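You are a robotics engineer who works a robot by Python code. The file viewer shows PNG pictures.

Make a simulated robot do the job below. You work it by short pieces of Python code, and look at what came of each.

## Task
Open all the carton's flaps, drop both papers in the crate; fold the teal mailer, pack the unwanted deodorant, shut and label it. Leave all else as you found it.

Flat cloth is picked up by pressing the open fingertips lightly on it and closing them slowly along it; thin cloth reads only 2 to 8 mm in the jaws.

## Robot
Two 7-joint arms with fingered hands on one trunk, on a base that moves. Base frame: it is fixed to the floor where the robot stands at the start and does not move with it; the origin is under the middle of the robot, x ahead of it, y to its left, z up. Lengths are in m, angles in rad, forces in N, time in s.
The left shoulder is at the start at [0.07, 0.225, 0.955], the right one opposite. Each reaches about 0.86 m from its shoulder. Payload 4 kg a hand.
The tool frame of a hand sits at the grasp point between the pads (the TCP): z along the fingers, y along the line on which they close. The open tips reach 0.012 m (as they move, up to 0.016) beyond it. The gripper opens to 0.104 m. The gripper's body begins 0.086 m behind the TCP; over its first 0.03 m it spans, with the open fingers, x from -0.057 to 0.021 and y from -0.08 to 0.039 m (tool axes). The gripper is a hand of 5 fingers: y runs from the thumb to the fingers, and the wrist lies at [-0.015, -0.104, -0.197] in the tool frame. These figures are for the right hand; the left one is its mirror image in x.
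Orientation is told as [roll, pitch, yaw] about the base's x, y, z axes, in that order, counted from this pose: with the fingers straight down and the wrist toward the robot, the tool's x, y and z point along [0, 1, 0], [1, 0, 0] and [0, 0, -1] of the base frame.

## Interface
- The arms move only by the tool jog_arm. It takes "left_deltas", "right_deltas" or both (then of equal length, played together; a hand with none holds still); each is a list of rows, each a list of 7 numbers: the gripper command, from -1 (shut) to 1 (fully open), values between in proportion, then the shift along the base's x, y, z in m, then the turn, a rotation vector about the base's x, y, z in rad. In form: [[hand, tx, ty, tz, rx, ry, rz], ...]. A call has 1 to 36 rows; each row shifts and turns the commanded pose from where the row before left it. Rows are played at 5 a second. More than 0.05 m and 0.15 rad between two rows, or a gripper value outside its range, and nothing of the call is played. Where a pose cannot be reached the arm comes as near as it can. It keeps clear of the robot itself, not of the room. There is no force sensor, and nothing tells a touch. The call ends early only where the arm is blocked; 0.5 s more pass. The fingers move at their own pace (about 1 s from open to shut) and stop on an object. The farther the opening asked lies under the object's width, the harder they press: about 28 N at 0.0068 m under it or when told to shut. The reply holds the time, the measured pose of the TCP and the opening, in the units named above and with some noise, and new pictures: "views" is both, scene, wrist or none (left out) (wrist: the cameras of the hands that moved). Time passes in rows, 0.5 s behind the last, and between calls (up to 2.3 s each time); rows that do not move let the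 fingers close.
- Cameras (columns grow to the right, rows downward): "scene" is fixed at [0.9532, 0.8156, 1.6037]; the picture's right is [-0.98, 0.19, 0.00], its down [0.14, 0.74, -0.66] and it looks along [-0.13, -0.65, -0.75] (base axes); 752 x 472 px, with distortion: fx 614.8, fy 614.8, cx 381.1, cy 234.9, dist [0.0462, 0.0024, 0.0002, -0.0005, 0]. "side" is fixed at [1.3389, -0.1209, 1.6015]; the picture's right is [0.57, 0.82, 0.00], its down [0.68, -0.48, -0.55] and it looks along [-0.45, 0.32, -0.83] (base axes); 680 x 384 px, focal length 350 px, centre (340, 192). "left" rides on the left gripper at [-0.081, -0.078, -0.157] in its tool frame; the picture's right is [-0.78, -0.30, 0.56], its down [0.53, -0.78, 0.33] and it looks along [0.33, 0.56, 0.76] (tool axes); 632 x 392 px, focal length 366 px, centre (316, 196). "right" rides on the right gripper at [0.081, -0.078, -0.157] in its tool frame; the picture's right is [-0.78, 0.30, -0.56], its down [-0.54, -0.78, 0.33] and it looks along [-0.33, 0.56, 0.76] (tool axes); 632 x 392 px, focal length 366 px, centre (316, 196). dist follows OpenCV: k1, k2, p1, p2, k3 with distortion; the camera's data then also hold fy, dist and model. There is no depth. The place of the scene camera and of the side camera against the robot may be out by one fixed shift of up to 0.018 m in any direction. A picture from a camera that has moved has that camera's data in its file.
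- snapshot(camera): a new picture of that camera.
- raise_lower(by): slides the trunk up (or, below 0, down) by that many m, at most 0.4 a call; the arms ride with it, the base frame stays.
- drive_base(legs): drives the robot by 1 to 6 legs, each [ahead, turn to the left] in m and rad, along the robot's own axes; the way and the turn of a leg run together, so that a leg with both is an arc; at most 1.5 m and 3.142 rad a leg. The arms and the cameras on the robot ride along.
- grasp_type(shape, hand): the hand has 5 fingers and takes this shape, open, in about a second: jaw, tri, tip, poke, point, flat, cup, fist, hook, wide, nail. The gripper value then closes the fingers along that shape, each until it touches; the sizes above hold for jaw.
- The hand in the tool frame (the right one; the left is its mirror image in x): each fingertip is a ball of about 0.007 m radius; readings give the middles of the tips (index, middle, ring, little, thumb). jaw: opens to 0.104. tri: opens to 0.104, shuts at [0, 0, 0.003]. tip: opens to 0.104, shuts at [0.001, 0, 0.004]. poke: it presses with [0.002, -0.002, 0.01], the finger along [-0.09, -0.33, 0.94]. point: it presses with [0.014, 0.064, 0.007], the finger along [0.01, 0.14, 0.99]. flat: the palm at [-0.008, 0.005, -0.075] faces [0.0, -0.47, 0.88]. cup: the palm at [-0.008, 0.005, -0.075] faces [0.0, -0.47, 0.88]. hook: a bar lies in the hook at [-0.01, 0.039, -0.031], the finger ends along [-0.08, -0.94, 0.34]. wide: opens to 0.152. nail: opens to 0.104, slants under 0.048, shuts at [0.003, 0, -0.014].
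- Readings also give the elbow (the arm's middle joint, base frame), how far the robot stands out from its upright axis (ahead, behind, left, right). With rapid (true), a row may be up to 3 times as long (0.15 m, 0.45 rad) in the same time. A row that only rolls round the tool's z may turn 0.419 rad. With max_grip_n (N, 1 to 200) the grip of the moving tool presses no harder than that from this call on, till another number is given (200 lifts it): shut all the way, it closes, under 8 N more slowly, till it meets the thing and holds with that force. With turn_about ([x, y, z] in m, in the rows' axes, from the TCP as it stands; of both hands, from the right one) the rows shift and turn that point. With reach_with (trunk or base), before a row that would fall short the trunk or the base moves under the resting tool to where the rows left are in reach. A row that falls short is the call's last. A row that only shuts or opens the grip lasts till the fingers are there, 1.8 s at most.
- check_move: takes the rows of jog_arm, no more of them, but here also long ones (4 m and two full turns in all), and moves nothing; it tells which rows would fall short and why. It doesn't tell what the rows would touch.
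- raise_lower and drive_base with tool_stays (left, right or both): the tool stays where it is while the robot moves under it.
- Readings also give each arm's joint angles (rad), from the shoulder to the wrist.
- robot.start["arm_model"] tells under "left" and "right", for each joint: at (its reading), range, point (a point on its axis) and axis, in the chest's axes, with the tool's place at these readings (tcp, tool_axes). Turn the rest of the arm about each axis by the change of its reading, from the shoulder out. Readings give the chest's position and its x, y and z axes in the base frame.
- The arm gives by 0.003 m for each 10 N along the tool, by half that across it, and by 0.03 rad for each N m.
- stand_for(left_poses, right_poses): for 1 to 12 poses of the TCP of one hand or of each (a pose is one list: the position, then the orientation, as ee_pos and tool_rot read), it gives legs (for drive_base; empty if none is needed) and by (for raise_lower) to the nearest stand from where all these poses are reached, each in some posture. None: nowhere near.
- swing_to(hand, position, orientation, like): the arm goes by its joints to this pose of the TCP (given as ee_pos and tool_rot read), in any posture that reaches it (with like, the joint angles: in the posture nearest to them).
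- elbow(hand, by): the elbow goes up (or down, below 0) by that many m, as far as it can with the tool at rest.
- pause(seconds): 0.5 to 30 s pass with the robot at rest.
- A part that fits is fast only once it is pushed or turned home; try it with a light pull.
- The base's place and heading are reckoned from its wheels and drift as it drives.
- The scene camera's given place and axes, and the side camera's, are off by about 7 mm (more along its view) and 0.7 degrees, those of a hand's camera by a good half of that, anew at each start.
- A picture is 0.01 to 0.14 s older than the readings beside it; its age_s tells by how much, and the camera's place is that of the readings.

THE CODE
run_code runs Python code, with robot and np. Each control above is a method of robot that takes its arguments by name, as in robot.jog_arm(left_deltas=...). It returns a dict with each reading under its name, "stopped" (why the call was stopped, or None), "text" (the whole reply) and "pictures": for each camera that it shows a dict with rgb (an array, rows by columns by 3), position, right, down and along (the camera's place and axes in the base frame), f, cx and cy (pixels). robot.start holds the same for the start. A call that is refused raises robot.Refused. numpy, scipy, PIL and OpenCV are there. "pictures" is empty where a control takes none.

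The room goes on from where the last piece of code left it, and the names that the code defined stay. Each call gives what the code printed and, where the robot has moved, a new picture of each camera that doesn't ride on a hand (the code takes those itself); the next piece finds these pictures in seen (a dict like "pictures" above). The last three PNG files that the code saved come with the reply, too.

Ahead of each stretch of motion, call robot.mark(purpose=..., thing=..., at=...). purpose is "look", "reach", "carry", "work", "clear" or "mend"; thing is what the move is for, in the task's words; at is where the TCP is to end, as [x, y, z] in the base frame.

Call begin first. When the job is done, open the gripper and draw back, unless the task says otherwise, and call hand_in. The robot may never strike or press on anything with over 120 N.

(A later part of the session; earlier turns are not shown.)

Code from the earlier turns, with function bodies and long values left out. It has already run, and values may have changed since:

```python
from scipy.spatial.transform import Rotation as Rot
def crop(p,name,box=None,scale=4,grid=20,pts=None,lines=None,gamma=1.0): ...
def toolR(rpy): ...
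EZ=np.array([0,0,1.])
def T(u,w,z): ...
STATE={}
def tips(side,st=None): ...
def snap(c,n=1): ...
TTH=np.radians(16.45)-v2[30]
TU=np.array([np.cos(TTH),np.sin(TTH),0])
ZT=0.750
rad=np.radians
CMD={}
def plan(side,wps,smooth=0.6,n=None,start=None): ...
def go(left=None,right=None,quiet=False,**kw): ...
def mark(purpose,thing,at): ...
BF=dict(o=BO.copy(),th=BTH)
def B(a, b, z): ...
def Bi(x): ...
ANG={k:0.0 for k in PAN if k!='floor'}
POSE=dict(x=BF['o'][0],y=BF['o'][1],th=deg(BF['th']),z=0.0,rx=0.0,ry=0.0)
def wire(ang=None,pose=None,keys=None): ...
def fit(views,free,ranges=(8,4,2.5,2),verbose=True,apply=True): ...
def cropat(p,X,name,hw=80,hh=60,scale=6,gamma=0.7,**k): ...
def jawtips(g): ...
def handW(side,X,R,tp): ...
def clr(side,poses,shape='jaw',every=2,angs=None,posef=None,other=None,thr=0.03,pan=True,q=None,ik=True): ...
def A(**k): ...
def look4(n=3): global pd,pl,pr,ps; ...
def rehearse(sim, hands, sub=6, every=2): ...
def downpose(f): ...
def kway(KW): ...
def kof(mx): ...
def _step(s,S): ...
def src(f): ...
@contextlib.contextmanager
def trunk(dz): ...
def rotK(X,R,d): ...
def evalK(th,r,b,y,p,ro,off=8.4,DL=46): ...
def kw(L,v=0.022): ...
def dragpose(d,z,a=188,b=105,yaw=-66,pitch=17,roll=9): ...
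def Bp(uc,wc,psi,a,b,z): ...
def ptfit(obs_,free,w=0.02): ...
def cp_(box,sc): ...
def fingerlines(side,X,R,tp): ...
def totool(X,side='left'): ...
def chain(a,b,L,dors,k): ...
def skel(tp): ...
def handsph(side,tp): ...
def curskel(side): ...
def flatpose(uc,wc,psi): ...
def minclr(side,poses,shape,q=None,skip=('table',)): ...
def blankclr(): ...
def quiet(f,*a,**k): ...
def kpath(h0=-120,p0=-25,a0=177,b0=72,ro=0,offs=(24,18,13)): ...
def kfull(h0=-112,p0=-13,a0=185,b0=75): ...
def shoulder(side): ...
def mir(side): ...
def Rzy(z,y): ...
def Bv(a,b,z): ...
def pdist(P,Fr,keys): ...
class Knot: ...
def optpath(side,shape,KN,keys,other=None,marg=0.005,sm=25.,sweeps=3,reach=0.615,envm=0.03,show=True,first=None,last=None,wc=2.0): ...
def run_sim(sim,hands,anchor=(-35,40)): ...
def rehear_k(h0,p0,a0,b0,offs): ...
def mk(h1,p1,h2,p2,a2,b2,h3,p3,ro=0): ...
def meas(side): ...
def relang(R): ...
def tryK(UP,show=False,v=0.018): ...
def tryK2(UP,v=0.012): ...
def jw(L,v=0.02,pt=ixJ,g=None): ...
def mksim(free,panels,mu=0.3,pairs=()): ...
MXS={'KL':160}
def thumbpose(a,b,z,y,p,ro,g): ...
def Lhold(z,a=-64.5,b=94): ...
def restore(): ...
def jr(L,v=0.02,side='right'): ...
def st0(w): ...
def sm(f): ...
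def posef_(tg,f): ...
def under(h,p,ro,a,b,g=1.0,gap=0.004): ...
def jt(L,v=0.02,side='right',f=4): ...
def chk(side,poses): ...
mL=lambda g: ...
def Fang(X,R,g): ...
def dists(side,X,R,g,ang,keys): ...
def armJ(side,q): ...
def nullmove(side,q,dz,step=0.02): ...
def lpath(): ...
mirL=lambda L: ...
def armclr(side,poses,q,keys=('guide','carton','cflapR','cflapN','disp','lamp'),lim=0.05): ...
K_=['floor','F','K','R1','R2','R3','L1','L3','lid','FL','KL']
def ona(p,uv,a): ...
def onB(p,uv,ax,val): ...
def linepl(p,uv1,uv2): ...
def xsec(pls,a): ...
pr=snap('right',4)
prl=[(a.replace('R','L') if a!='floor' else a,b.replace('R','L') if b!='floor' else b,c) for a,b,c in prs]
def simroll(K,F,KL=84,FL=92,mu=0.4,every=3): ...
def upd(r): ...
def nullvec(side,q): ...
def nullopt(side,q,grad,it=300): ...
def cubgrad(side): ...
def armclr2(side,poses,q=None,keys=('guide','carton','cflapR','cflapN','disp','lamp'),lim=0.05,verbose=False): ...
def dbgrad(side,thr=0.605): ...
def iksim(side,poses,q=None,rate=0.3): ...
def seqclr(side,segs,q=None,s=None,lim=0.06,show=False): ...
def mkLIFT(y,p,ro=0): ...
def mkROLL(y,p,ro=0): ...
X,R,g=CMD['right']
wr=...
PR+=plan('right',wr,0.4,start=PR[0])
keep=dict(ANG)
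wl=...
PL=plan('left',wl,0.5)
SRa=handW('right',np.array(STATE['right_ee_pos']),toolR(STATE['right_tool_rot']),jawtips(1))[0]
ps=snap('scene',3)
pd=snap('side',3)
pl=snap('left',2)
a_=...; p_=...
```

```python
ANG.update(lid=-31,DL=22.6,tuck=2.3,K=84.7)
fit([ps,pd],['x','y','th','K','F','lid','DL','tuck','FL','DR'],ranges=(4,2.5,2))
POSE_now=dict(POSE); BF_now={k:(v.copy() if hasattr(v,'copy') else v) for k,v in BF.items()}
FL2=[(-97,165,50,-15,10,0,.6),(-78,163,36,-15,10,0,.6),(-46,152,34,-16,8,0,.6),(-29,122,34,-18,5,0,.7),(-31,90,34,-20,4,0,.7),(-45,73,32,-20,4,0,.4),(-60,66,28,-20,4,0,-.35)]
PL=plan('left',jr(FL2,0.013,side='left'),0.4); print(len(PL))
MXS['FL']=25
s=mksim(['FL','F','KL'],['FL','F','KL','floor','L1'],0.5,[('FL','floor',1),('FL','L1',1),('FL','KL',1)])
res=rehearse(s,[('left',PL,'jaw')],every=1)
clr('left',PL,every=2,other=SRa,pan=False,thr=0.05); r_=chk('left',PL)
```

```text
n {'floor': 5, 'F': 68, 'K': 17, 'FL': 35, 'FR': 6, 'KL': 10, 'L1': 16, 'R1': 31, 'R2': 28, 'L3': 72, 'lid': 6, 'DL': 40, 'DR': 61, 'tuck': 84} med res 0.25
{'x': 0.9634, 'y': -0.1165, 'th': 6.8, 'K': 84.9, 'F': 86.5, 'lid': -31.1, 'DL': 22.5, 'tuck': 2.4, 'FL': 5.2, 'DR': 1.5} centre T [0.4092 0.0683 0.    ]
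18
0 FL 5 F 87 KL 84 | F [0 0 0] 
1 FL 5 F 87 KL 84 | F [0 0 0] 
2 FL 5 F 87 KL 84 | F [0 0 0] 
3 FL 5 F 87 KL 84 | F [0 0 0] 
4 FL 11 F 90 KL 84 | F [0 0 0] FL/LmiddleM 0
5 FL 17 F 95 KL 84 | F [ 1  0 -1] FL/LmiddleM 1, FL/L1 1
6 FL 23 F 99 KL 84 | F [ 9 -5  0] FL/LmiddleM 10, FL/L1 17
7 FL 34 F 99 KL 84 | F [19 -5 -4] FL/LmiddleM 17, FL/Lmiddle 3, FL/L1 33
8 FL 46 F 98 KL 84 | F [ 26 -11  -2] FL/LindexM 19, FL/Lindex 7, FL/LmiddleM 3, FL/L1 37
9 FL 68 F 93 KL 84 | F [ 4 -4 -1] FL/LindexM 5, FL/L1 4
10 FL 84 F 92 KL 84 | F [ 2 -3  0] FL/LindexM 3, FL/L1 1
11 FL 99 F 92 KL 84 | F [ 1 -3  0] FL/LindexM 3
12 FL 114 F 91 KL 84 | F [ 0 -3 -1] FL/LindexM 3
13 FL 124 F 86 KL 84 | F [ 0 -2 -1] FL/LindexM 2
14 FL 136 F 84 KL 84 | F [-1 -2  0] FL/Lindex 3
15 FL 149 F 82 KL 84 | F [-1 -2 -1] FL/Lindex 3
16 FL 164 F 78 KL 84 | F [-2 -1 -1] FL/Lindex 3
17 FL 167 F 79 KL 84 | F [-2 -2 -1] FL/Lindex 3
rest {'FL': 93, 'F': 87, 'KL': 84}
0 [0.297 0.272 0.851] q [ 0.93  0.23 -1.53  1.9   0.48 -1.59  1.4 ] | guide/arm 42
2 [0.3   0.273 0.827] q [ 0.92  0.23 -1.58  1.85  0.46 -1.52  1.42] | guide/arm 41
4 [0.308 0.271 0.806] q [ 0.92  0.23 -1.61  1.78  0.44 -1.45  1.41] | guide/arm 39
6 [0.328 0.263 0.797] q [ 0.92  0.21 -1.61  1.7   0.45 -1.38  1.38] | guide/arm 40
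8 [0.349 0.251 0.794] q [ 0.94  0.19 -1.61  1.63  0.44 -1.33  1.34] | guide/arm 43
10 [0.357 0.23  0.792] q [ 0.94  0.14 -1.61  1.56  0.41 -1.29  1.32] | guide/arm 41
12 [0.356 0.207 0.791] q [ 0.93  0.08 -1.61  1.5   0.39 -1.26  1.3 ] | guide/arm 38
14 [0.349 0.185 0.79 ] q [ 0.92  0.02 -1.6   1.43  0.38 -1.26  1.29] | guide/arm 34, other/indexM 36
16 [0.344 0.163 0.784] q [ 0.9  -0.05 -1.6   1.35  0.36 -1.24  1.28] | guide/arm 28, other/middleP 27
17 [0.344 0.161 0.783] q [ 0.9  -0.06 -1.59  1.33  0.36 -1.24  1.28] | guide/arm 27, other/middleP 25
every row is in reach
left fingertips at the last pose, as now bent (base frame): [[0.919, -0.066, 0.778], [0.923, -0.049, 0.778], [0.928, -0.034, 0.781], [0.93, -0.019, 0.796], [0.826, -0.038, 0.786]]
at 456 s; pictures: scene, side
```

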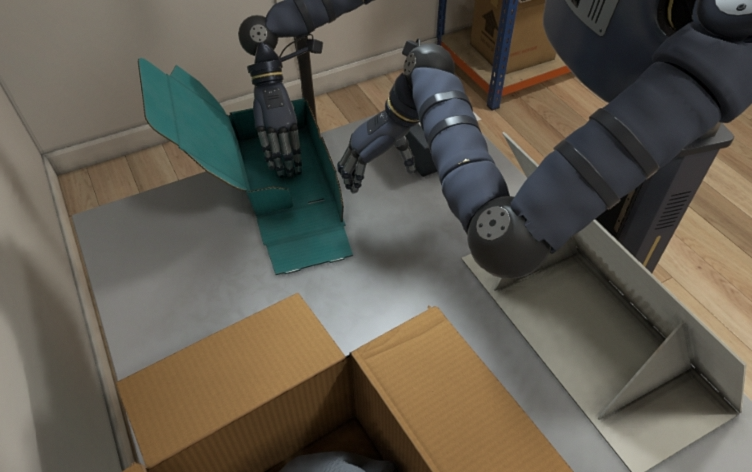

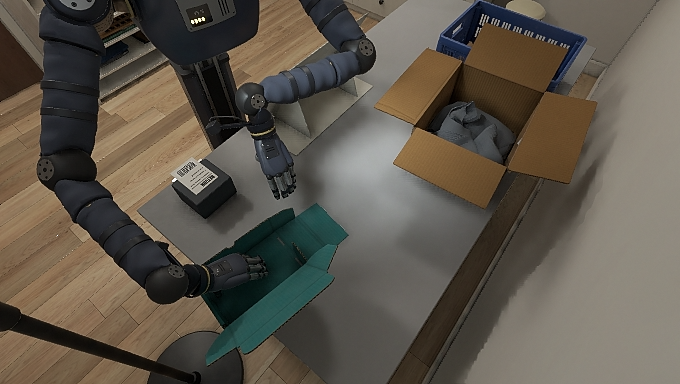

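```python
def tryFL(FLx,every=1):
    PL=plan('left',jr(FLx,0.013,side='left'),0.4); MXS['FL']=25
    s=mksim(['FL','F','KL'],['FL','F','KL','floor','L1'],0.5,[('FL','floor',1),('FL','L1',1),('FL','KL',1),('FR','floor',1),('FR','R2',1)])
    rehearse(s,[('left',PL,'jaw')],every=every); print(armclr('left',PL,None)[:2]); return PL
FL3=[(-100,166,48,-12,0,0,.6),(-80,166,24,-12,-4,0,.6),(-44,155,23,-14,-6,0,.6),(-24,124,27,-17,-3,0,.7),(-27,92,32,-20,0,0,.7),(-45,73,30,-20,2,0,.4),(-61,66,27,-20,4,0,-.35)]
PL=tryFL(FL3)
clr('left',PL,every=3,other=SRa,pan=True,angs=A(FL=90),thr=0.04)
```

```text
0 FL 5 F 87 KL 84 | F [0 0 0] 
1 FL 5 F 87 KL 84 | F [0 0 0] 
2 FL 5 F 87 KL 84 | F [0 0 0] 
3 FL 5 F 87 KL 84 | F [0 0 0] 
4 FL 6 F 87 KL 84 | F [0 0 0] 
5 FL 11 F 89 KL 84 | F [0 0 0] FL/LmiddleM 0
6 FL 17 F 92 KL 84 | F [1 0 0] FL/LmiddleM 1
7 FL 27 F 92 KL 84 | F [1 0 0] FL/LmiddleM 1, FR/floor 0
8 FL 38 F 92 KL 84 | F [1 0 0] FL/LmiddleM 1, FR/floor 0
9 FL 50 F 92 KL 84 | F [ 2 -1  0] FL/LindexM 1, FL/Lindex 1, FR/floor 0
10 FL 66 F 91 KL 84 | F [ 1 -1  0] FL/LindexM 1, FL/Lindex 1
11 FL 82 F 92 KL 84 | F [ 1 -2  0] FL/LindexM 2
12 FL 97 F 92 KL 84 | F [ 1 -2  0] FL/LindexM 3
13 FL 112 F 90 KL 84 | F [ 0 -3  0] FL/LindexM 3
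14 FL 122 F 85 KL 84 | F [ 0 -2  0] FL/LindexM 2
15 FL 135 F 84 KL 84 | F [-1 -2  0] FL/LindexM 1, FL/Lindex 2, FR/R2 0
16 FL 149 F 84 KL 84 | F [-2 -2  0] FL/Lindex 3, FR/R2 0
17 FL 167 F 84 KL 84 | F [-2 -1  0] FL/Lindex 3, FR/R2 1
18 FL 170 F 84 KL 84 | F [-2 -2 -1] FL/Lindex 3, FR/R2 1
rest {'FL': 96, 'F': 87, 'KL': 84}
('guide/arm@4:6', np.float64(0.0002))
0 [0.296 0.272 0.85 ] q [ 0.92  0.23 -1.54  1.9   0.46 -1.59  1.41] | 
3 [0.297 0.273 0.806] q [ 0.85  0.23 -1.66  1.87  0.2  -1.52  1.54] | guide/arm 10
6 [0.319 0.268 0.774] q [ 0.79  0.23 -1.68  1.76  0.05 -1.41  1.56] | guide/arm 9
9 [0.351 0.251 0.772] q [ 0.8   0.21 -1.64  1.65  0.05 -1.31  1.48] | table/thumb 7, guide/arm 11
12 [0.362 0.218 0.779] q [ 0.84  0.13 -1.59  1.54  0.17 -1.25  1.37] | guide/arm 18, FL/indexM -6
15 [0.351 0.185 0.785] q [ 0.86  0.03 -1.57  1.45  0.26 -1.25  1.29] | guide/arm 21, FL/ringM -8, other/indexM 37
18 [0.343 0.161 0.782] q [ 0.87 -0.06 -1.56  1.33  0.33 -1.25  1.25] | guide/arm 19, F/index 6, FL/little -6, other/middleP 26
at 456 s; pictures: none, as the robot has not moved
```

```python
FL4=[(-98,168,48,-6,10,0,1),(-80,168,27,-6,10,0,1),(-44,157,26,-8,9,0,1),(-22,126,29,-12,8,0,1),(-25,93,32,-16,7,0,.9),(-44,73,30,-20,7,0,.45),(-61,66,27,-20,8,0,-.35)]
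PL=tryFL(FL4)
clr('left',PL,every=3,other=SRa,pan=True,angs=A(FL=90),thr=0.045)
print('---'); tryFL(FL2,2);
```

```text
0 FL 5 F 87 KL 84 | F [0 0 0] 
1 FL 5 F 87 KL 84 | F [0 0 0] 
2 FL 5 F 87 KL 84 | F [0 0 0] 
3 FL 5 F 87 KL 84 | F [0 0 0] 
4 FL 6 F 87 KL 84 | F [0 0 0] 
5 FL 12 F 90 KL 84 | F [0 0 0] FL/LmiddleM 0
6 FL 19 F 92 KL 84 | F [ 1  0 -1] FL/LmiddleM 1
7 FL 30 F 92 KL 84 | F [1 0 0] FL/LmiddleM 1, FR/floor 0
8 FL 40 F 92 KL 84 | F [1 0 0] FL/LmiddleM 1, FR/floor 0
9 FL 52 F 92 KL 84 | F [ 2 -1  0] FL/LindexM 1, FL/Lindex 1, FR/floor 0
10 FL 67 F 92 KL 84 | F [ 1 -2  0] FL/LindexM 1, FL/Lindex 1
11 FL 82 F 92 KL 84 | F [ 1 -2  0] FL/LindexM 3, FL/L1 0
12 FL 97 F 92 KL 84 | F [ 1 -2  0] FL/LindexM 3
13 FL 111 F 90 KL 84 | F [ 0 -3  0] FL/LindexM 3
14 FL 122 F 86 KL 84 | F [ 0 -2  0] FL/LindexM 2
15 FL 134 F 85 KL 84 | F [-1 -2  0] FL/Lindex 2, FR/R2 0
16 FL 149 F 84 KL 84 | F [-2 -2  0] FL/Lindex 3, FR/R2 0
17 FL 167 F 84 KL 84 | F [-2 -1  0] FL/Lindex 3, FR/R2 1
18 FL 170 F 84 KL 84 | F [-2 -2 -1] FL/Lindex 3, FR/R2 1
rest {'FL': 96, 'F': 87, 'KL': 84}
('guide/arm@3:28', np.float64(0.0002))
0 [0.296 0.272 0.85 ] q [ 0.92  0.22 -1.53  1.9   0.47 -1.59  1.42] | guide/arm 41
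3 [0.289 0.272 0.814] q [ 0.88  0.19 -1.6   1.83  0.41 -1.59  1.57] | guide/arm 29
6 [0.312 0.266 0.79 ] q [ 0.89  0.18 -1.62  1.71  0.41 -1.48  1.55] | guide/arm 31
9 [0.343 0.248 0.789] q [ 0.93  0.15 -1.61  1.6   0.44 -1.39  1.47] | guide/arm 39
12 [0.356 0.217 0.791] q [ 0.95  0.07 -1.61  1.48  0.46 -1.32  1.38] | guide/arm 43, FL/indexM -6
15 [0.348 0.185 0.79 ] q [ 0.95 -0.   -1.61  1.4   0.46 -1.27  1.31] | guide/arm 41, FL/ringM -8, other/indexM 35
18 [0.343 0.161 0.784] q [ 0.94 -0.08 -1.6   1.29  0.47 -1.24  1.24] | guide/arm 35, F/index 6, FL/little -5, other/middleP 24
---
0 FL 5 F 87 KL 84 | F [0 0 0] 
2 FL 5 F 87 KL 84 | F [0 0 0] 
4 FL 11 F 90 KL 84 | F [0 0 0] FL/LmiddleM 0
6 FL 30 F 92 KL 84 | F [ 1  0 -1] FL/LmiddleM 2, FR/floor 1
8 FL 53 F 92 KL 84 | F [ 2 -1  0] FL/LindexM 2, FL/L1 1, FR/floor 1
10 FL 84 F 92 KL 84 | F [ 1 -2  0] FL/LindexM 3, FL/L1 0, FR/floor 0
12 FL 114 F 91 KL 84 | F [ 0 -3 -1] FL/LindexM 3
14 FL 137 F 85 KL 84 | F [-1 -2  0] FL/Lindex 3
16 FL 167 F 84 KL 84 | F [-2 -1 -1] FL/Lindex 3, FR/R2 1
17 FL 169 F 84 KL 84 | F [-2 -2 -1] FL/Lindex 3, FR/R2 1
rest {'FL': 95, 'F': 87, 'KL': 84}
('guide/arm@17:26', np.float64(0.0002))
at 456 s; pictures: none, as the robot has not moved
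```

```python
FL5=[(-98,170,48,-6,10,0,1),(-80,170,27,-6,10,0,1),(-44,159,26,-8,9,0,1),(-22,128,29,-12,8,0,1),(-25,96,31,-16,7,0,.9),(-44,76,29,-20,7,0,.45),(-59,69,26,-20,8,0,-.3)]
PL=plan('left',jr(FL5,0.012,side='left'),0.4); print(len(PL))
mark('work','teal mailer: fold the front-left ear in',PL[-1][0])
go(left=PL+[PL[-1]])
look4(3)
ANG.update(FL=165,F=84)
fit([ps,pd],['x','y','th','K','F','lid'],ranges=(4,2.5,2))
for s in ('left','right'): print(s,np.round([Bi(t) for t in tips(s)],1).tolist())
cropat(pd,B(-50,80,40),'b.png',50,40,10,lines=wire(keys=['F','FL','KL']))
crop(pl,'a.png',None,scale=2,grid=0,lines=wire(keys=['F','FL','KL','floor']),gamma=0.6)
crop(pr,'c.png',None,scale=2,grid=0,lines=wire(keys=['F','FL','KL','floor']),gamma=0.6)
```

```text
20
left at T [0.3448 0.1618 0.7866] err mm [ 0.7 -1.9  3.5] rot err [-0.004 -0.003  0.004] gap 0.0216 elbow [0.289 0.519 1.04 ] q [0.908, -0.077, -1.552, 1.295, 0.44, -1.255, 1.211]
t 461.9 chest z 1.2419
n {'floor': 7, 'F': 55, 'K': 16, 'FL': 12, 'FR': 4, 'KL': 10, 'L1': 32, 'R1': 32, 'R2': 27, 'L3': 72, 'lid': 7, 'DL': 40, 'DR': 62, 'tuck': 84} med res 0.25
{'x': 0.9631, 'y': -0.1164, 'th': 6.8, 'K': 84.6, 'F': 89.3, 'lid': -30.7} centre T [0.409  0.0686 0.    ]
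left [[-57.9, 67.5, 30.4], [-65.0, 87.5, 31.0], [-54.9, 101.7, 34.7], [-45.7, 113.3, 45.0], [-83.4, 80.3, 37.5]]
right [[-25.1, 26.2, 11.0], [-8.0, 25.6, 11.1], [9.3, 25.7, 14.9], [23.6, 23.1, 33.5], [-23.2, -88.0, 11.0]]
at 464 s; pictures: scene, side, b.png, a.png, c.png
```

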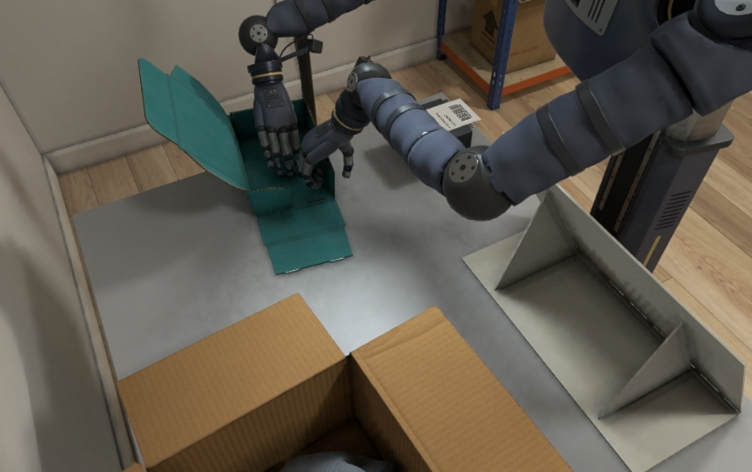

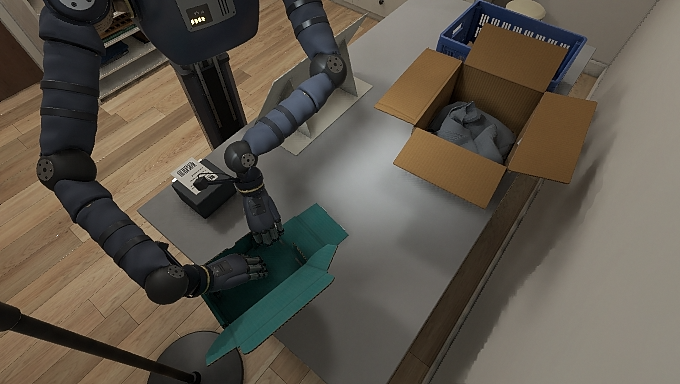

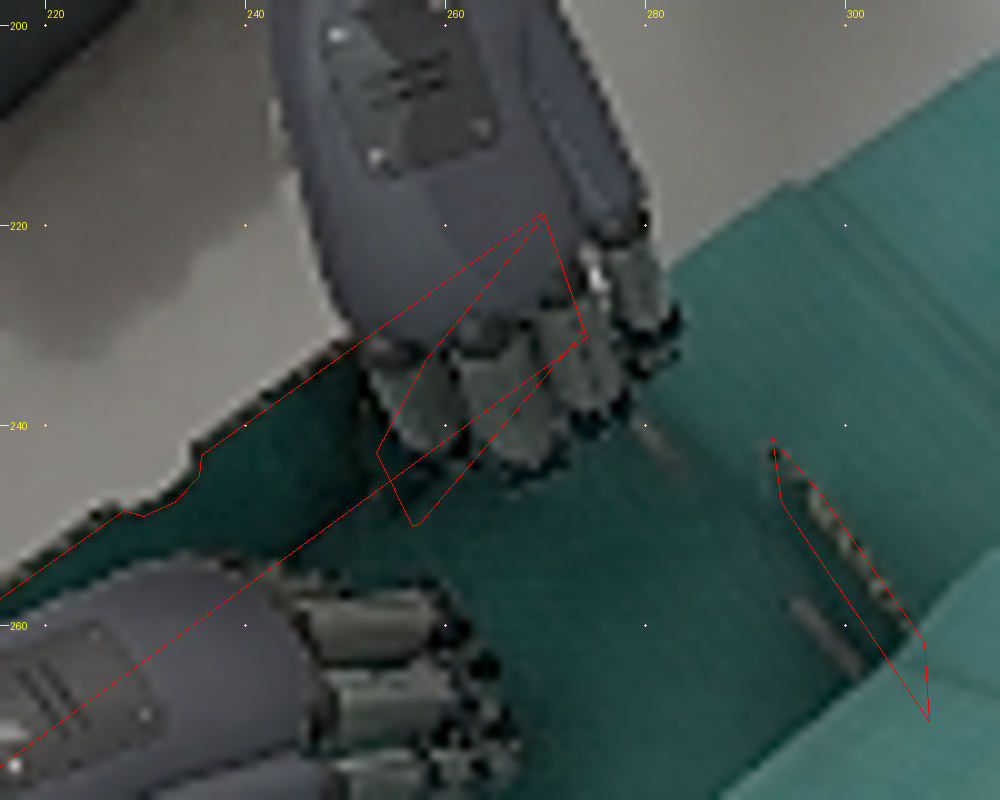

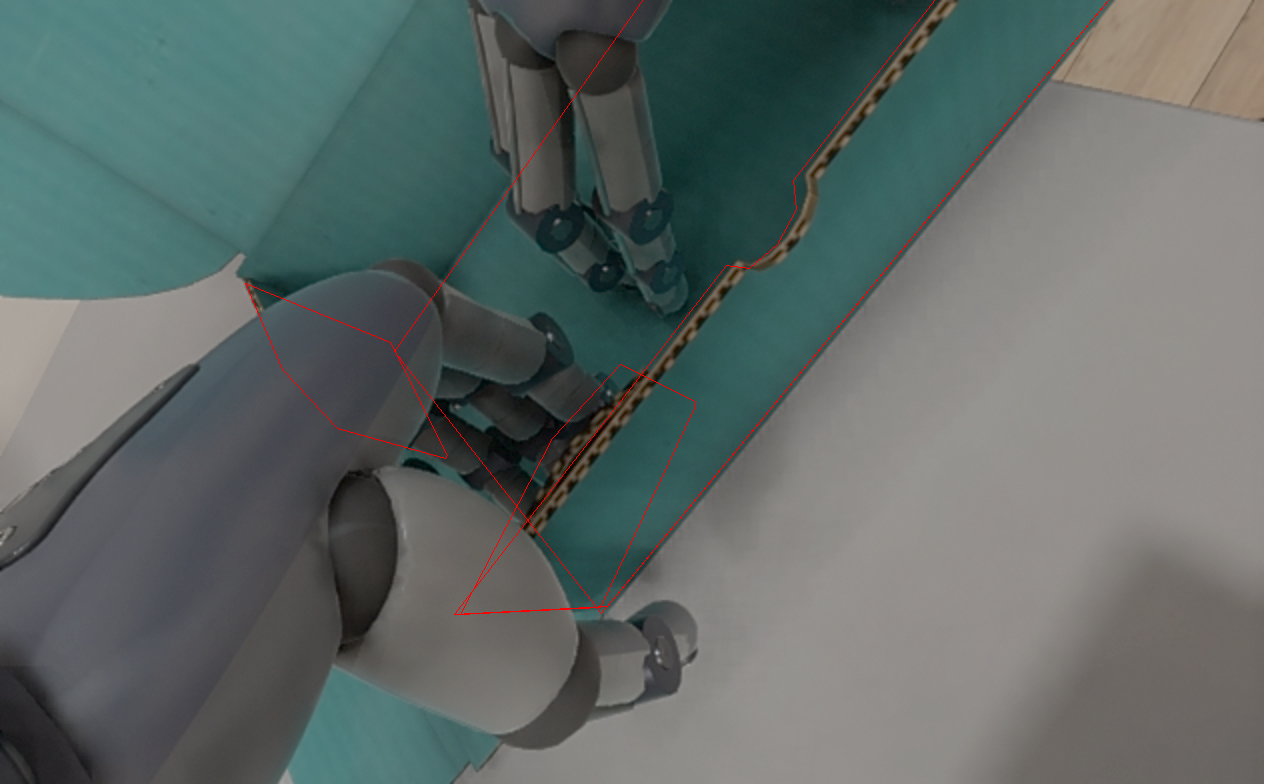

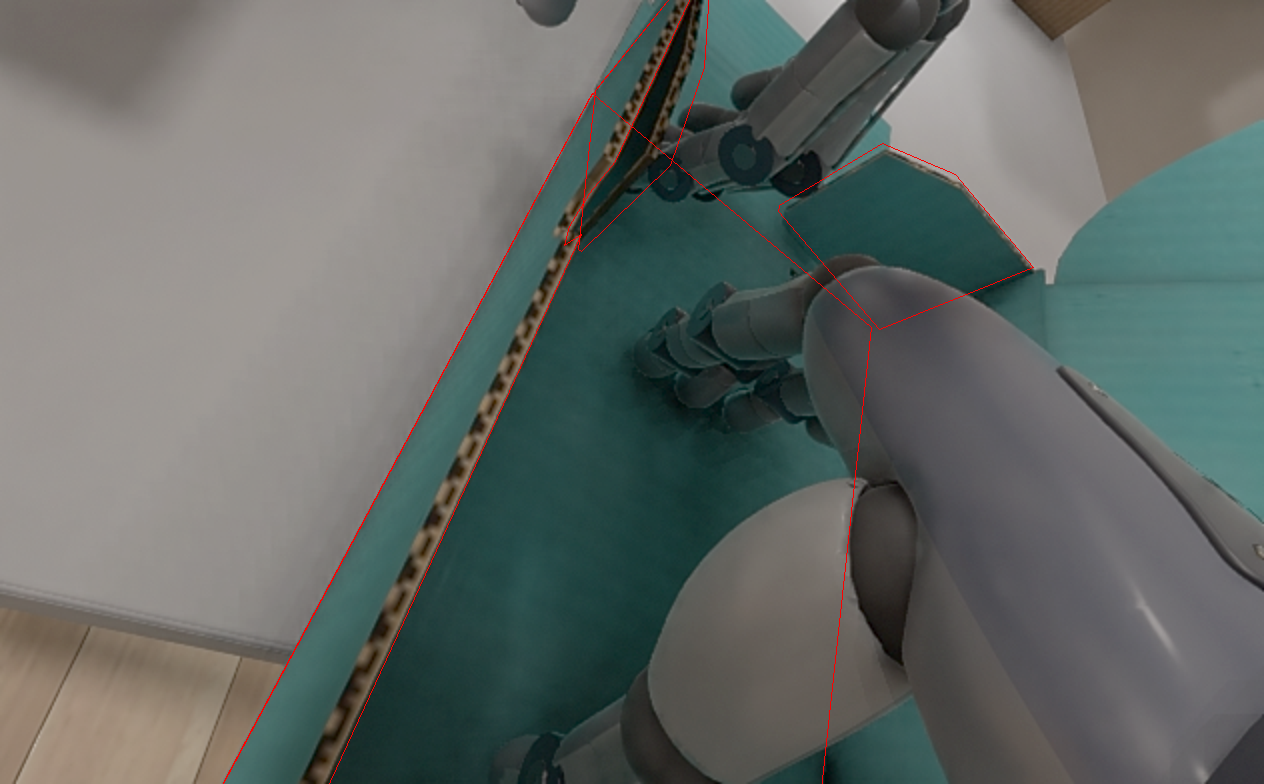

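```python
POSE_now=dict(POSE); BF_now={k:(v.copy() if hasattr(v,'copy') else v) for k,v in BF.items()}
EDGE=T(0.4,0,ZT)
def tiltR(th): return Rot.from_rotvec(np.array([TU[0],TU[1],0])*np.radians(th)).as_matrix()
def tiltpose(P,th):
    Q=tiltR(th); return (EDGE+Q@(P[0]-EDGE),Q@P[1],P[2])
for th in (8,10,12): print(th,[Bi(EDGE+tiltR(th)@(B(a,257,1.2)-EDGE)).round(0).tolist() for a in (-68,-20,68)])
def handprof(side,w,names=('index','indexM','middle','middleM','ring','thumb')):
    X,R,g=st0(w); S,L=handW(side,X,R,jawtips(g))
    for n in names:
        k=np.where(L==n)[0]; print(n,Bi(S[k[0],:3]).round(0),Bi(S[k[-1],:3]).round(0),end=' | ')
    print()
for y,p,g in ((-70,-12,1),(-70,-15,0.8),(-65,-15,1)):
    handprof('left',jr([(-25,250,42,y,p,0,g)],side='left')[0])
s0=st0(jr([(-50,80,110,-20,7,0,.3)],side='left')[0]); q0=iksim('left',[tuple(s0)]*6)[-1][0]
for y in (-60,-70,-80):
  for p in (-8,-14):
    print(y,p,seqclr('left',[('a',jr([(-35,200,125,y+15,p+6,0,.9),(-25,275,95,y,p,0,1),(-25,272,44,y,p,0,1),(-25,245,44,y,p,0,1),(-22,195,95,y,p,0,1)],side='left'))],q=q0,s=s0,lim=0.08))
```

```text
8 [[-67.0, 254.0, 48.0], [-19.0, 254.0, 46.0], [69.0, 254.0, 44.0]]
10 [[-67.0, 252.0, 59.0], [-19.0, 252.0, 58.0], [69.0, 252.0, 55.0]]
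12 [[-67.0, 250.0, 70.0], [-19.0, 250.0, 69.0], [69.0, 250.0, 66.0]]
index [-28. 256.  57.] [-25. 250.  42.] | indexM [-34. 268.  79.] [-28. 256.  57.] | middle [ -7. 250.  57.] [ -9. 256.  41.] | middleM [-10. 257.  85.] [ -7. 250.  57.] | ring [  8. 260.  62.] [  7. 261.  45.] | thumb [-64. 365.  43.] [-59. 362.  18.] | 
index [-27. 253.  58.] [-25. 250.  42.] | indexM [-33. 263.  81.] [-27. 253.  58.] | middle [ -7. 249.  57.] [ -9. 256.  41.] | middleM [ -9. 255.  85.] [ -7. 249.  57.] | ring [  8. 259.  62.] [  7. 261.  45.] | thumb [-61. 359.  38.] [-55. 351.  15.] | 
index [-29. 256.  57.] [-25. 250.  42.] | indexM [-37. 269.  78.] [-29. 256.  57.] | middle [ -8. 253.  57.] [ -9. 257.  41.] | middleM [-12. 261.  85.] [ -8. 253.  57.] | ring [  6. 264.  62.] [  6. 264.  45.] | thumb [-73. 361.  37.] [-68. 357.  12.] | 
-60 -8 a[guide/arm@15:67 cflapR/palm@12:70 cflapN/arm@13:38 q4 1.79]
-60 -14 a[guide/cam@8:63 cflapR/palm@12:69 cflapN/arm@13:15 q4 1.78]
-70 -8 a[guide/arm@0:71 cflapR/palm@13:54 cflapN/arm@13:35 q4 1.68]
-70 -14 a[guide/arm@0:70 carton/wrist@13:73 cflapR/palm@12:52 cflapN/wrist@13:14 q4 1.67]
-80 -8 a[guide/arm@14:70 carton/wrist@13:65 cflapR/palm@13:36 cflapN/arm@14:34 q4 1.56]
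-80 -14 a[guide/arm@14:46 carton/wrist@13:45 cflapR/palm@13:33 cflapN/arm@14:9 q4 1.54]
at 464 s; pictures: none, as the robot has not moved
```

```python
def ROLL1(y=-60,p=-8):
    # (waypoint, tilt at that waypoint)
    return [((-16,257,36,y,p,0,1,0.004),10),((-16,238,44,y,p,0,1,0.004),5),((-16,218,56,y,p-2,0,1,0.005),0),
            ((-16,190,84,y,p-6,0,.9,0.010),0),((-16,160,104,y,p-10,0,.8,0.012),0),((-17,128,112,y-2,-21,0,.65,0.012),0),((-18,96,108,y-6,-21,0,.45,0.012),0),
            ((-18,70,90,-74,-19,0,.2,0.012),0),((-18,63,70,-80,-15,0,.05,0.012),0),((-18,66,50,-85,-9,0,-.1,0.012),0),((-18,81,31,-88,-4,0,-.43,0.012),0),((-18,96,22,-90,0,0,-.73,0.01),0)]
def build(RL,start,smooth=0.3):
    w=jr([x[0] for x in RL],side='left'); P=plan('left',w,smooth,start=start)
    bi=np.array([Bi(X+R@(jawtips(g)[0]*mir('left')))[1] for X,R,g in P]); bw=[x[0][1] for x in RL[:3]][::-1]; tw=[x[1] for x in RL[:3]][::-1]
    bm=np.minimum.accumulate(bi); return P,np.interp(bm,bw,tw)
def simroll1(P,th,mu=0.6,every=2,**ang):
    keep=dict(ANG); ANG.update(K=84,F=86,KL=84,FL=91,L1=0.5,L2=0,L3=0); ANG.update(ang); MXS.update(FL=168,L1=2,L2=0,L3=0)
    s=mksim(['L1','L2','L3','KL','FL','K','F'],['L1','L2','L3','KL','FL','K','F','lid','DL'],mu,prl+[('KR','R2',1),('FR','R2',1)])
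    res=rehearse(s,[('left',[tiltpose(p,-t) for p,t in zip(P,th)],'jaw')],every=every); ANG.update(keep); return res
st=st0(jr([(-16,268,36,-60,-8,0,1)],side='left')[0])
P,th=build(ROLL1(),st); print(len(P),th.round(1)); print([Bi(X+R@(jawtips(g)[0]*mir('left')))[1:].round(0).tolist() for X,R,g in P])
res=simroll1(P,th,every=1)
print(armclr('left',[tuple(st)]*4+P,q0,lim=0.08)[:2])
```

```text
37 [10.  10.  10.   9.5  8.5  7.6  6.6  5.7  4.7  3.6  2.6  1.6  0.5  0.   0.   0.   0.   0.   0.   0.   0.   0.   0.   0.   0.   0.   0.   0.   0.   0.   0.
  0.   0.   0.   0.   0.   0. ]
[[266.0, 36.0], [263.0, 36.0], [259.0, 36.0], [255.0, 37.0], [251.0, 38.0], [248.0, 40.0], [244.0, 41.0], [241.0, 43.0], [237.0, 45.0], [233.0, 47.0], [228.0, 50.0], [224.0, 52.0], [220.0, 55.0], [215.0, 59.0], [208.0, 66.0], [201.0, 73.0], [195.0, 79.0], [188.0, 86.0], [178.0, 92.0], [169.0, 98.0], [160.0, 104.0], [150.0, 107.0], [139.0, 109.0], [129.0, 111.0], [119.0, 111.0], [108.0, 110.0], [98.0, 108.0], [89.0, 103.0], [80.0, 97.0], [72.0, 91.0], [67.0, 81.0], [64.0, 70.0], [65.0, 58.0], [69.0, 46.0], [79.0, 34.0], [91.0, 25.0], [96.0, 22.0]]
0 L1 0 L2 0 L3 0 KL 84 FL 91 K 85 F 86 | F [0 0 0] 
1 L1 0 L2 0 L3 0 KL 84 FL 91 K 85 F 86 | F [0 0 0] 
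2 L1 0 L2 0 L3 0 KL 84 FL 91 K 85 F 86 | F [0 0 0] 
3 L1 1 L2 2 L3 2 KL 84 FL 91 K 85 F 86 | F [  0 -12   0] L3/LmiddleM 12
4 L1 -4 L2 10 L3 10 KL 84 FL 91 K 85 F 86 | F [ -1 -16  -2] L3/LindexM 1, L3/LmiddleM 16
5 L1 -5 L2 14 L3 16 KL 84 FL 91 K 85 F 86 | F [  0 -11  -2] L3/LmiddleM 11
6 L1 -1 L2 15 L3 18 KL 84 FL 91 K 85 F 86 | F [ 0 -8 -2] L3/LmiddleM 8
7 L1 4 L2 14 L3 18 KL 84 FL 91 K 85 F 86 | F [ 0 -5 -1] L3/LmiddleM 5
8 L1 7 L2 16 L3 19 KL 84 FL 91 K 85 F 86 | F [ 0 -4 -1] L3/LmiddleM 5
9 L1 11 L2 16 L3 19 KL 84 FL 91 K 85 F 86 | F [ 0 -3  0] L3/LmiddleM 3
10 L1 16 L2 16 L3 18 KL 84 FL 91 K 85 F 86 | F [ 0 -3 -1] L3/LmiddleM 3
11 L1 21 L2 15 L3 17 KL 84 FL 91 K 85 F 86 | F [ 0 -3 -1] L3/LmiddleM 3
12 L1 27 L2 14 L3 16 KL 84 FL 91 K 85 F 86 | F [ 0 -2  0] L3/LmiddleM 2
13 L1 32 L2 13 L3 15 KL 84 FL 91 K 85 F 86 | F [ 0 -2  0] L3/LmiddleM 2
14 L1 36 L2 12 L3 14 KL 84 FL 91 K 85 F 86 | F [ 0 -1  0] L3/LmiddleM 1
15 L1 40 L2 12 L3 13 KL 84 FL 91 K 85 F 86 | F [ 0 -1  1] L3/LmiddleM 1
16 L1 44 L2 11 L3 13 KL 84 FL 91 K 85 F 86 | F [ 0 -1  1] L3/LmiddleM 1
17 L1 48 L2 12 L3 13 KL 84 FL 91 K 85 F 86 | F [ 0 -1  1] L3/LmiddleM 1
18 L1 52 L2 12 L3 13 KL 84 FL 91 K 85 F 86 | F [ 0 -1  1] L3/LmiddleM 1
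19 L1 58 L2 11 L3 12 KL 84 FL 91 K 85 F 86 | F [ 0 -1  1] L3/LmiddleM 1, L3/Lmiddle 1
20 L1 64 L2 10 L3 11 KL 85 FL 91 K 85 F 86 | F [ 0 -2  1] L3/Lindex 2
21 L1 69 L2 10 L3 12 KL 86 FL 91 K 85 F 86 | F [ 0 -2  0] L3/Lindex 2
22 L1 74 L2 10 L3 11 KL 87 FL 91 K 85 F 86 | F [ 0 -2  0] L3/Lindex 2
23 L1 80 L2 10 L3 12 KL 88 FL 91 K 85 F 86 | F [ 0 -2  0] L3/Lindex 2
24 L1 84 L2 12 L3 13 KL 88 FL 91 K 85 F 86 | F [ 0 -2 -1] L3/Lindex 2
25 L1 90 L2 12 L3 13 KL 89 FL 91 K 85 F 86 | F [ 0 -2 -1] L3/Lindex 2
26 L1 92 L2 16 L3 16 KL 94 FL 96 K 85 F 86 | F [ 0 -4  0] L3/Lindex 4, FL/L1 1, KL/L1 2
27 L1 93 L2 27 L3 19 KL 96 FL 98 K 85 F 86 | F [ 0 -4 -2] L3/Lindex 5, FL/L1 1, KL/L1 2
28 L1 93 L2 41 L3 19 KL 96 FL 98 K 85 F 86 | F [ 0 -4 -3] L3/Lindex 5, FL/L1 1, KL/L1 2
29 L1 92 L2 51 L3 22 KL 94 FL 96 K 85 F 86 | F [ 0 -3 -3] L3/Lindex 3, L3/Lmiddle 1, FL/L1 1, KL/L1 2
30 L1 92 L2 62 L3 26 KL 92 FL 94 K 85 F 86 | F [ 0 -2 -4] L3/Lindex 1, L3/Lmiddle 3, FL/L1 1, KL/L1 1
31 L1 91 L2 68 L3 34 KL 91 FL 92 K 85 F 86 | F [ 0 -1 -4] L3/Lmiddle 4, KL/L1 1
32 L1 89 L2 73 L3 45 KL 89 FL 91 K 85 F 86 | F [ 0  0 -4] L3/Lmiddle 4
33 L1 86 L2 76 L3 57 KL 88 FL 90 K 85 F 86 | F [ 1 -1 -5] L1/Lthumb 2, L3/Lmiddle 4
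34 L1 87 L2 79 L3 70 KL 89 FL 89 K 85 F 86 | F [ 0  0 -5] L1/Lthumb 2, L3/Lindex 1, L3/Lmiddle 3, KL/L1 0, FL/L3 1, KL/L3 2
35 L1 88 L2 86 L3 80 KL 89 FL 89 K 85 F 87 | F [ 0  1 -4] L1/Lthumb 2, L3/Lindex 2, L3/Lmiddle 3, KL/L1 1, FL/L3 2, KL/L3 2
36 L1 88 L2 88 L3 82 KL 89 FL 89 K 85 F 87 | F [ 0  6 -8] L1/Lthumb 3, L3/Lindex 5, L3/Lmiddle 5, FL/L1 0, KL/L1 1, FL/L3 2, KL/L3 3, L3/floor 6
rest {'L1': 45, 'L2': 42, 'L3': 39, 'KL': 84, 'FL': 91, 'K': 84, 'F': 86}
('guide/arm@27:40 cflapR/palm@0:67 cflapN/arm@4:31', np.float64(0.0002))
at 464 s; pictures: none, as the robot has not moved
```

```python
def ROLL2(db=0,y=-56,p=-8):
    return [((-16,254+db,32,y,p,0,1,0.004),12),((-16,244+db,36,y,p,0,1,0.002),7),((-16,231+db,44,y,p,0,1,0.003),3),((-16,214+db,58,y,p-2,0,1,0.005),0),
            ((-16,186,84,y,p-6,0,.9,0.011),0),((-16,156,100,y-2,p-10,0,.8,0.013),0),((-17,126,107,y-6,-21,0,.65,0.013),0),((-18,96,104,y-10,-21,0,.45,0.013),0),
            ((-18,70,88,-74,-19,0,.2,0.013),0),((-18,63,70,-80,-15,0,.05,0.012),0),((-18,66,50,-85,-9,0,-.1,0.012),0),((-18,81,31,-88,-4,0,-.43,0.012),0),((-18,96,22,-90,0,0,-.73,0.01),0)]
def build(RL,start,smooth=0.3):
    w=jr([x[0] for x in RL],side='left'); P=plan('left',w,smooth,start=start)
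    bi=np.array([Bi(X+R@(jawtips(g)[0]*mir('left')))[1] for X,R,g in P]); bw=[x[0][1] for x in RL[:4]][::-1]; tw=[x[1] for x in RL[:4]][::-1]
    bm=np.minimum.accumulate(bi); return P,np.interp(bm,bw,tw)
st=st0(jr([(-16,262,32,-56,-8,0,1)],side='left')[0])
for db,mu,ev in ((0,0.6,1),(4,0.45,3),(-3,0.7,3)):
    P,th=build(ROLL2(db),st); print('db',db,'mu',mu,len(P))
    if db: P,th=P[:22],th[:22]
    res=simroll1(P,th,mu,every=ev)
P,th=build(ROLL2(0),st); print(armclr('left',[tuple(st)]*4+P,q0,lim=0.08)[:2])
```

```text
db 0 mu 0.6 39
0 L1 0 L2 0 L3 0 KL 84 FL 91 K 85 F 86 | F [0 0 0] 
1 L1 0 L2 0 L3 0 KL 84 FL 91 K 85 F 86 | F [0 0 0] 
2 L1 0 L2 0 L3 0 KL 84 FL 91 K 85 F 86 | F [0 0 0] 
3 L1 2 L2 1 L3 1 KL 84 FL 91 K 85 F 86 | F [ 0 -4  0] L3/LmiddleM 4
4 L1 2 L2 4 L3 4 KL 84 FL 91 K 85 F 86 | F [  0 -10  -1] L3/LmiddleM 10
5 L1 2 L2 7 L3 7 KL 84 FL 91 K 85 F 86 | F [  0 -12  -1] L3/LmiddleM 12
6 L1 3 L2 9 L3 9 KL 84 FL 91 K 85 F 86 | F [  0 -11  -2] L3/LmiddleP 1, L3/LmiddleM 10
7 L1 4 L2 11 L3 10 KL 84 FL 91 K 85 F 86 | F [  0 -10  -2] L3/LmiddleP 2, L3/LmiddleM 8
8 L1 5 L2 13 L3 11 KL 84 FL 91 K 85 F 86 | F [ 0 -8 -2] L3/LmiddleP 2, L3/LmiddleM 6
9 L1 7 L2 16 L3 12 KL 84 FL 91 K 85 F 86 | F [ 0 -6 -1] L3/LmiddleP 1, L3/LmiddleM 5
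10 L1 9 L2 18 L3 12 KL 84 FL 91 K 85 F 86 | F [ 0 -5 -1] L3/LmiddleP 1, L3/LmiddleM 4
11 L1 12 L2 19 L3 11 KL 84 FL 91 K 85 F 86 | F [ 0 -4 -1] L3/LmiddleP 1, L3/LmiddleM 3
12 L1 15 L2 19 L3 11 KL 84 FL 91 K 85 F 86 | F [ 0 -4 -1] L3/LmiddleP 1, L3/LmiddleM 2
13 L1 18 L2 19 L3 11 KL 84 FL 91 K 85 F 86 | F [ 0 -3 -1] L3/LmiddleP 1, L3/LmiddleM 2
14 L1 23 L2 18 L3 10 KL 84 FL 91 K 85 F 86 | F [ 0 -3 -1] L3/LmiddleP 1, L3/LmiddleM 2
15 L1 27 L2 16 L3 9 KL 84 FL 91 K 85 F 86 | F [ 0 -2  0] L3/LmiddleP 1, L3/LmiddleM 1
16 L1 32 L2 15 L3 8 KL 84 FL 91 K 85 F 86 | F [ 0 -1  1] L3/LmiddleP 1, L3/LmiddleM 1
17 L1 36 L2 14 L3 7 KL 84 FL 91 K 85 F 86 | F [ 0 -1  1] L3/LmiddleP 0, L3/LmiddleM 1
18 L1 40 L2 14 L3 7 KL 84 FL 91 K 85 F 86 | F [ 0 -1  1] L3/LmiddleM 1
19 L1 44 L2 14 L3 7 KL 84 FL 91 K 85 F 86 | F [ 0 -1  1] L3/LmiddleM 1
20 L1 47 L2 14 L3 7 KL 84 FL 91 K 85 F 86 | F [ 0 -1  1] L3/LmiddleM 1
21 L1 52 L2 14 L3 7 KL 84 FL 91 K 85 F 86 | F [ 0 -1  1] L3/LmiddleM 1
22 L1 58 L2 13 L3 6 KL 84 FL 91 K 85 F 86 | F [ 0 -2  0] L3/LindexM 1, L3/Lindex 1
23 L1 64 L2 12 L3 6 KL 85 FL 91 K 85 F 86 | F [ 0 -2  1] L3/Lindex 2
24 L1 71 L2 12 L3 5 KL 86 FL 91 K 85 F 86 | F [ 0 -2  1] L3/Lindex 2
25 L1 77 L2 12 L3 5 KL 87 FL 91 K 85 F 86 | F [ 0 -2  1] L3/Lindex 2
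26 L1 83 L2 12 L3 5 KL 88 FL 91 K 85 F 86 | F [ 0 -2  1] L3/Lindex 2
27 L1 89 L2 13 L3 6 KL 89 FL 91 K 85 F 86 | F [-1 -2 -1] L3/Lindex 2
28 L1 92 L2 18 L3 9 KL 94 FL 96 K 85 F 86 | F [ 0 -4  0] L3/Lindex 4, FL/L1 1, KL/L1 2
29 L1 93 L2 28 L3 11 KL 98 FL 101 K 85 F 86 | F [ 0 -5 -1] L3/Lindex 5, FL/L1 2, KL/L1 3
30 L1 93 L2 45 L3 12 KL 97 FL 99 K 85 F 86 | F [ 0 -4 -3] L3/Lindex 5, FL/L1 2, KL/L1 2
31 L1 92 L2 56 L3 16 KL 95 FL 97 K 85 F 86 | F [ 0 -3 -3] L3/Lindex 4, L3/Lmiddle 1, FL/L1 1, KL/L1 2
32 L1 92 L2 64 L3 23 KL 93 FL 94 K 85 F 86 | F [ 0 -2 -4] L3/Lindex 2, L3/Lmiddle 3, FL/L1 1, KL/L1 1
33 L1 91 L2 69 L3 33 KL 91 FL 92 K 85 F 86 | F [ 0 -1 -4] L3/Lindex 0, L3/Lmiddle 4, KL/L1 1
34 L1 89 L2 73 L3 44 KL 89 FL 91 K 85 F 86 | F [ 0  0 -4] L3/Lmiddle 4
35 L1 86 L2 76 L3 56 KL 88 FL 90 K 85 F 86 | F [ 0 -1 -5] L1/Lthumb 2, L3/Lmiddle 4
36 L1 87 L2 79 L3 70 KL 89 FL 89 K 85 F 86 | F [ 0  0 -5] L1/Lthumb 2, L3/Lindex 1, L3/Lmiddle 3, KL/L1 0, FL/L3 1, KL/L3 2
37 L1 88 L2 86 L3 80 KL 89 FL 89 K 85 F 87 | F [ 0  1 -4] L1/Lthumb 2, L3/Lindex 2, L3/Lmiddle 3, KL/L1 1, FL/L3 1, KL/L3 2
38 L1 88 L2 88 L3 82 KL 89 FL 89 K 85 F 87 | F [ 0  6 -8] L1/Lthumb 3, L3/Lindex 5, L3/Lmiddle 6, FL/L1 0, KL/L1 1, FL/L3 2, KL/L3 3, L3/floor 6
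rest {'L1': 45, 'L2': 42, 'L3': 39, 'KL': 84, 'FL': 91, 'K': 84, 'F': 86}
db 4 mu 0.45 38
0 L1 0 L2 0 L3 0 KL 84 FL 91 K 85 F 86 | F [0 0 0] 
3 L1 2 L2 1 L3 1 KL 84 FL 91 K 85 F 86 | F [ 0 -6  0] L3/LindexM 1, L3/LmiddleM 5
6 L1 7 L2 6 L3 6 KL 84 FL 91 K 85 F 86 | F [ 0 -6 -1] L3/LmiddleM 6
9 L1 14 L2 9 L3 8 KL 84 FL 91 K 85 F 86 | F [ 0 -5 -1] L3/LmiddleP 1, L3/LmiddleM 5
12 L1 25 L2 8 L3 7 KL 84 FL 91 K 85 F 86 | F [ 0 -3 -1] L3/LmiddleP 1, L3/LmiddleM 2
15 L1 36 L2 6 L3 5 KL 84 FL 91 K 85 F 86 | F [ 0 -1  1] L3/LmiddleM 1
18 L1 48 L2 6 L3 6 KL 84 FL 91 K 85 F 86 | F [ 0 -1  1] L3/LmiddleM 1
21 L1 61 L2 6 L3 6 KL 85 FL 91 K 85 F 86 | F [ 0 -1  1] L3/LmiddleM 1
rest {'L1': 27, 'L2': 0, 'L3': 0, 'KL': 84, 'FL': 91, 'K': 84, 'F': 86}
db -3 mu 0.7 39
0 L1 0 L2 0 L3 0 KL 84 FL 91 K 85 F 86 | F [0 0 0] 
3 L1 1 L2 2 L3 2 KL 84 FL 91 K 85 F 86 | F [  0 -12   0] L3/LmiddleM 12
6 L1 -2 L2 13 L3 13 KL 84 FL 91 K 85 F 86 | F [  0 -11  -3] L3/LmiddleP 2, L3/LmiddleM 9
9 L1 3 L2 17 L3 17 KL 84 FL 91 K 85 F 86 | F [ 0 -6 -2] L3/LmiddleP 2, L3/LmiddleM 5
12 L1 11 L2 19 L3 17 KL 84 FL 91 K 85 F 86 | F [ 1 -3  0] L3/LmiddleP 2, L3/LmiddleM 2
15 L1 23 L2 18 L3 15 KL 84 FL 91 K 85 F 86 | F [ 0 -2 -1] L3/LmiddleP 1, L3/LmiddleM 1
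18 L1 37 L2 14 L3 12 KL 84 FL 91 K 85 F 86 | F [ 0 -1  1] L3/LmiddleP 1, L3/LmiddleM 1
21 L1 49 L2 14 L3 12 KL 84 FL 91 K 85 F 86 | F [ 0 -1  1] L3/LmiddleM 1
rest {'L1': 21, 'L2': 5, 'L3': 4, 'KL': 84, 'FL': 91, 'K': 84, 'F': 86}
('guide/arm@27:43 cflapR/palm@0:78 cflapN/arm@3:31', np.float64(0.0002))
at 464 s; pictures: none, as the robot has not moved
```

```python
wl=jr([(-52,72,45,-20,8,0,0.2,0.01),(-46,80,92,-22,7,0,0.4,0.018),(-38,150,125,-34,2,0,0.7,0.028),(-22,245,122,-50,-6,0,1,0.028),(-16,276,85,-56,-8,0,1,0.02),(-16,270,34,-56,-8,0,1,0.014)],side='left')
PL=plan('left',wl,0.5); n=len(PL); print(n)
ANCH=(CMD['right'][0].copy(),CMD['right'][1].copy(),1.0)
bi=[Bi(X+R@(jawtips(g)[0]*mir('left'))).round(0).tolist() for X,R,g in PL]; print(bi)
i0=next(i for i,b in enumerate(bi) if b[1]>170); 
sm=lambda x:(lambda t:t*t*(3-2*t))(np.clip(x,0,1))
ths=[12*sm((i-i0)/8) for i in range(n)]; print(np.round(ths,1))
def anchor(th):
    X,R,g=tiltpose(ANCH,th); return (X+EZ*0.002*min(1,th/6),R,g)
PR=[anchor(t) for t in ths]
clr('left',PL,every=2,other=SRa,angs=A(FL=165),thr=0.05); clr('right',PR[-1:],pan=False,thr=0.08); r_=chk('left',PL); r_=chk('right',PR)
```

```text
20
[[-59.0, 69.0, 28.0], [-56.0, 70.0, 34.0], [-53.0, 72.0, 43.0], [-51.0, 74.0, 56.0], [-48.0, 77.0, 73.0], [-46.0, 83.0, 89.0], [-43.0, 101.0, 102.0], [-41.0, 125.0, 113.0], [-38.0, 149.0, 122.0], [-34.0, 175.0, 124.0], [-29.0, 201.0, 123.0], [-25.0, 226.0, 122.0], [-21.0, 247.0, 117.0], [-19.0, 261.0, 103.0], [-17.0, 272.0, 88.0], [-16.0, 275.0, 74.0], [-16.0, 273.0, 61.0], [-16.0, 272.0, 47.0], [-16.0, 270.0, 36.0], [-16.0, 270.0, 34.0]]
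[ 0.   0.   0.   0.   0.   0.   0.   0.   0.   0.   0.5  1.9  3.8  6.   8.2 10.1 11.5 12.  12.  12. ]
0 [0.344 0.164 0.785] q [ 0.91 -0.07 -1.56  1.3   0.44 -1.25  1.21] | guide/arm 29, F/index 7, FL/index -5, other/indexP 26
2 [0.342 0.171 0.801] q [ 0.93 -0.04 -1.55  1.38  0.46 -1.3   1.22] | guide/arm 35, FL/index 2, other/indexM 32
4 [0.343 0.179 0.832] q [ 0.98 -0.   -1.54  1.48  0.5  -1.35  1.22] | guide/arm 48, other/index 46
6 [0.35  0.207 0.859] q [ 1.03  0.12 -1.54  1.65  0.53 -1.35  1.18] | 
8 [0.365 0.261 0.877] q [ 1.07  0.34 -1.55  1.85  0.55 -1.23  1.06] | 
10 [0.386 0.319 0.874] q [ 1.07  0.58 -1.57  1.95  0.57 -0.99  0.88] | 
12 [0.407 0.37  0.863] q [ 1.07  0.77 -1.6   1.95  0.66 -0.7   0.65] | 
14 [0.42  0.395 0.833] q [ 1.06  0.83 -1.66  1.85  0.76 -0.49  0.44] | 
16 [0.422 0.397 0.806] q [ 1.    0.8  -1.66  1.78  0.76 -0.43  0.39] | cflapN/arm 49
18 [0.421 0.394 0.781] q [ 0.94  0.77 -1.64  1.71  0.73 -0.4   0.37] | cflapN/arm 30
19 [0.421 0.393 0.779] q [ 0.93  0.76 -1.63  1.71  0.74 -0.4   0.36] | cflapN/arm 28
0 [0.383 0.037 0.761] q [ 0.71  0.6  -0.78  0.81  1.79 -1.39 -1.78] | 
every row is in reach
left fingertips at the last pose, as now bent (base frame): [[0.893, 0.173, 0.781], [0.906, 0.184, 0.78], [0.919, 0.195, 0.785], [0.929, 0.204, 0.797], [0.865, 0.215, 0.775]]
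every row is in reach
right fingertips at the last pose, as now bent (base frame): [[0.934, -0.097, 0.769], [0.951, -0.095, 0.767], [0.968, -0.094, 0.77], [0.984, -0.098, 0.788], [0.949, -0.209, 0.749]]
at 467 s; pictures: scene, side
```

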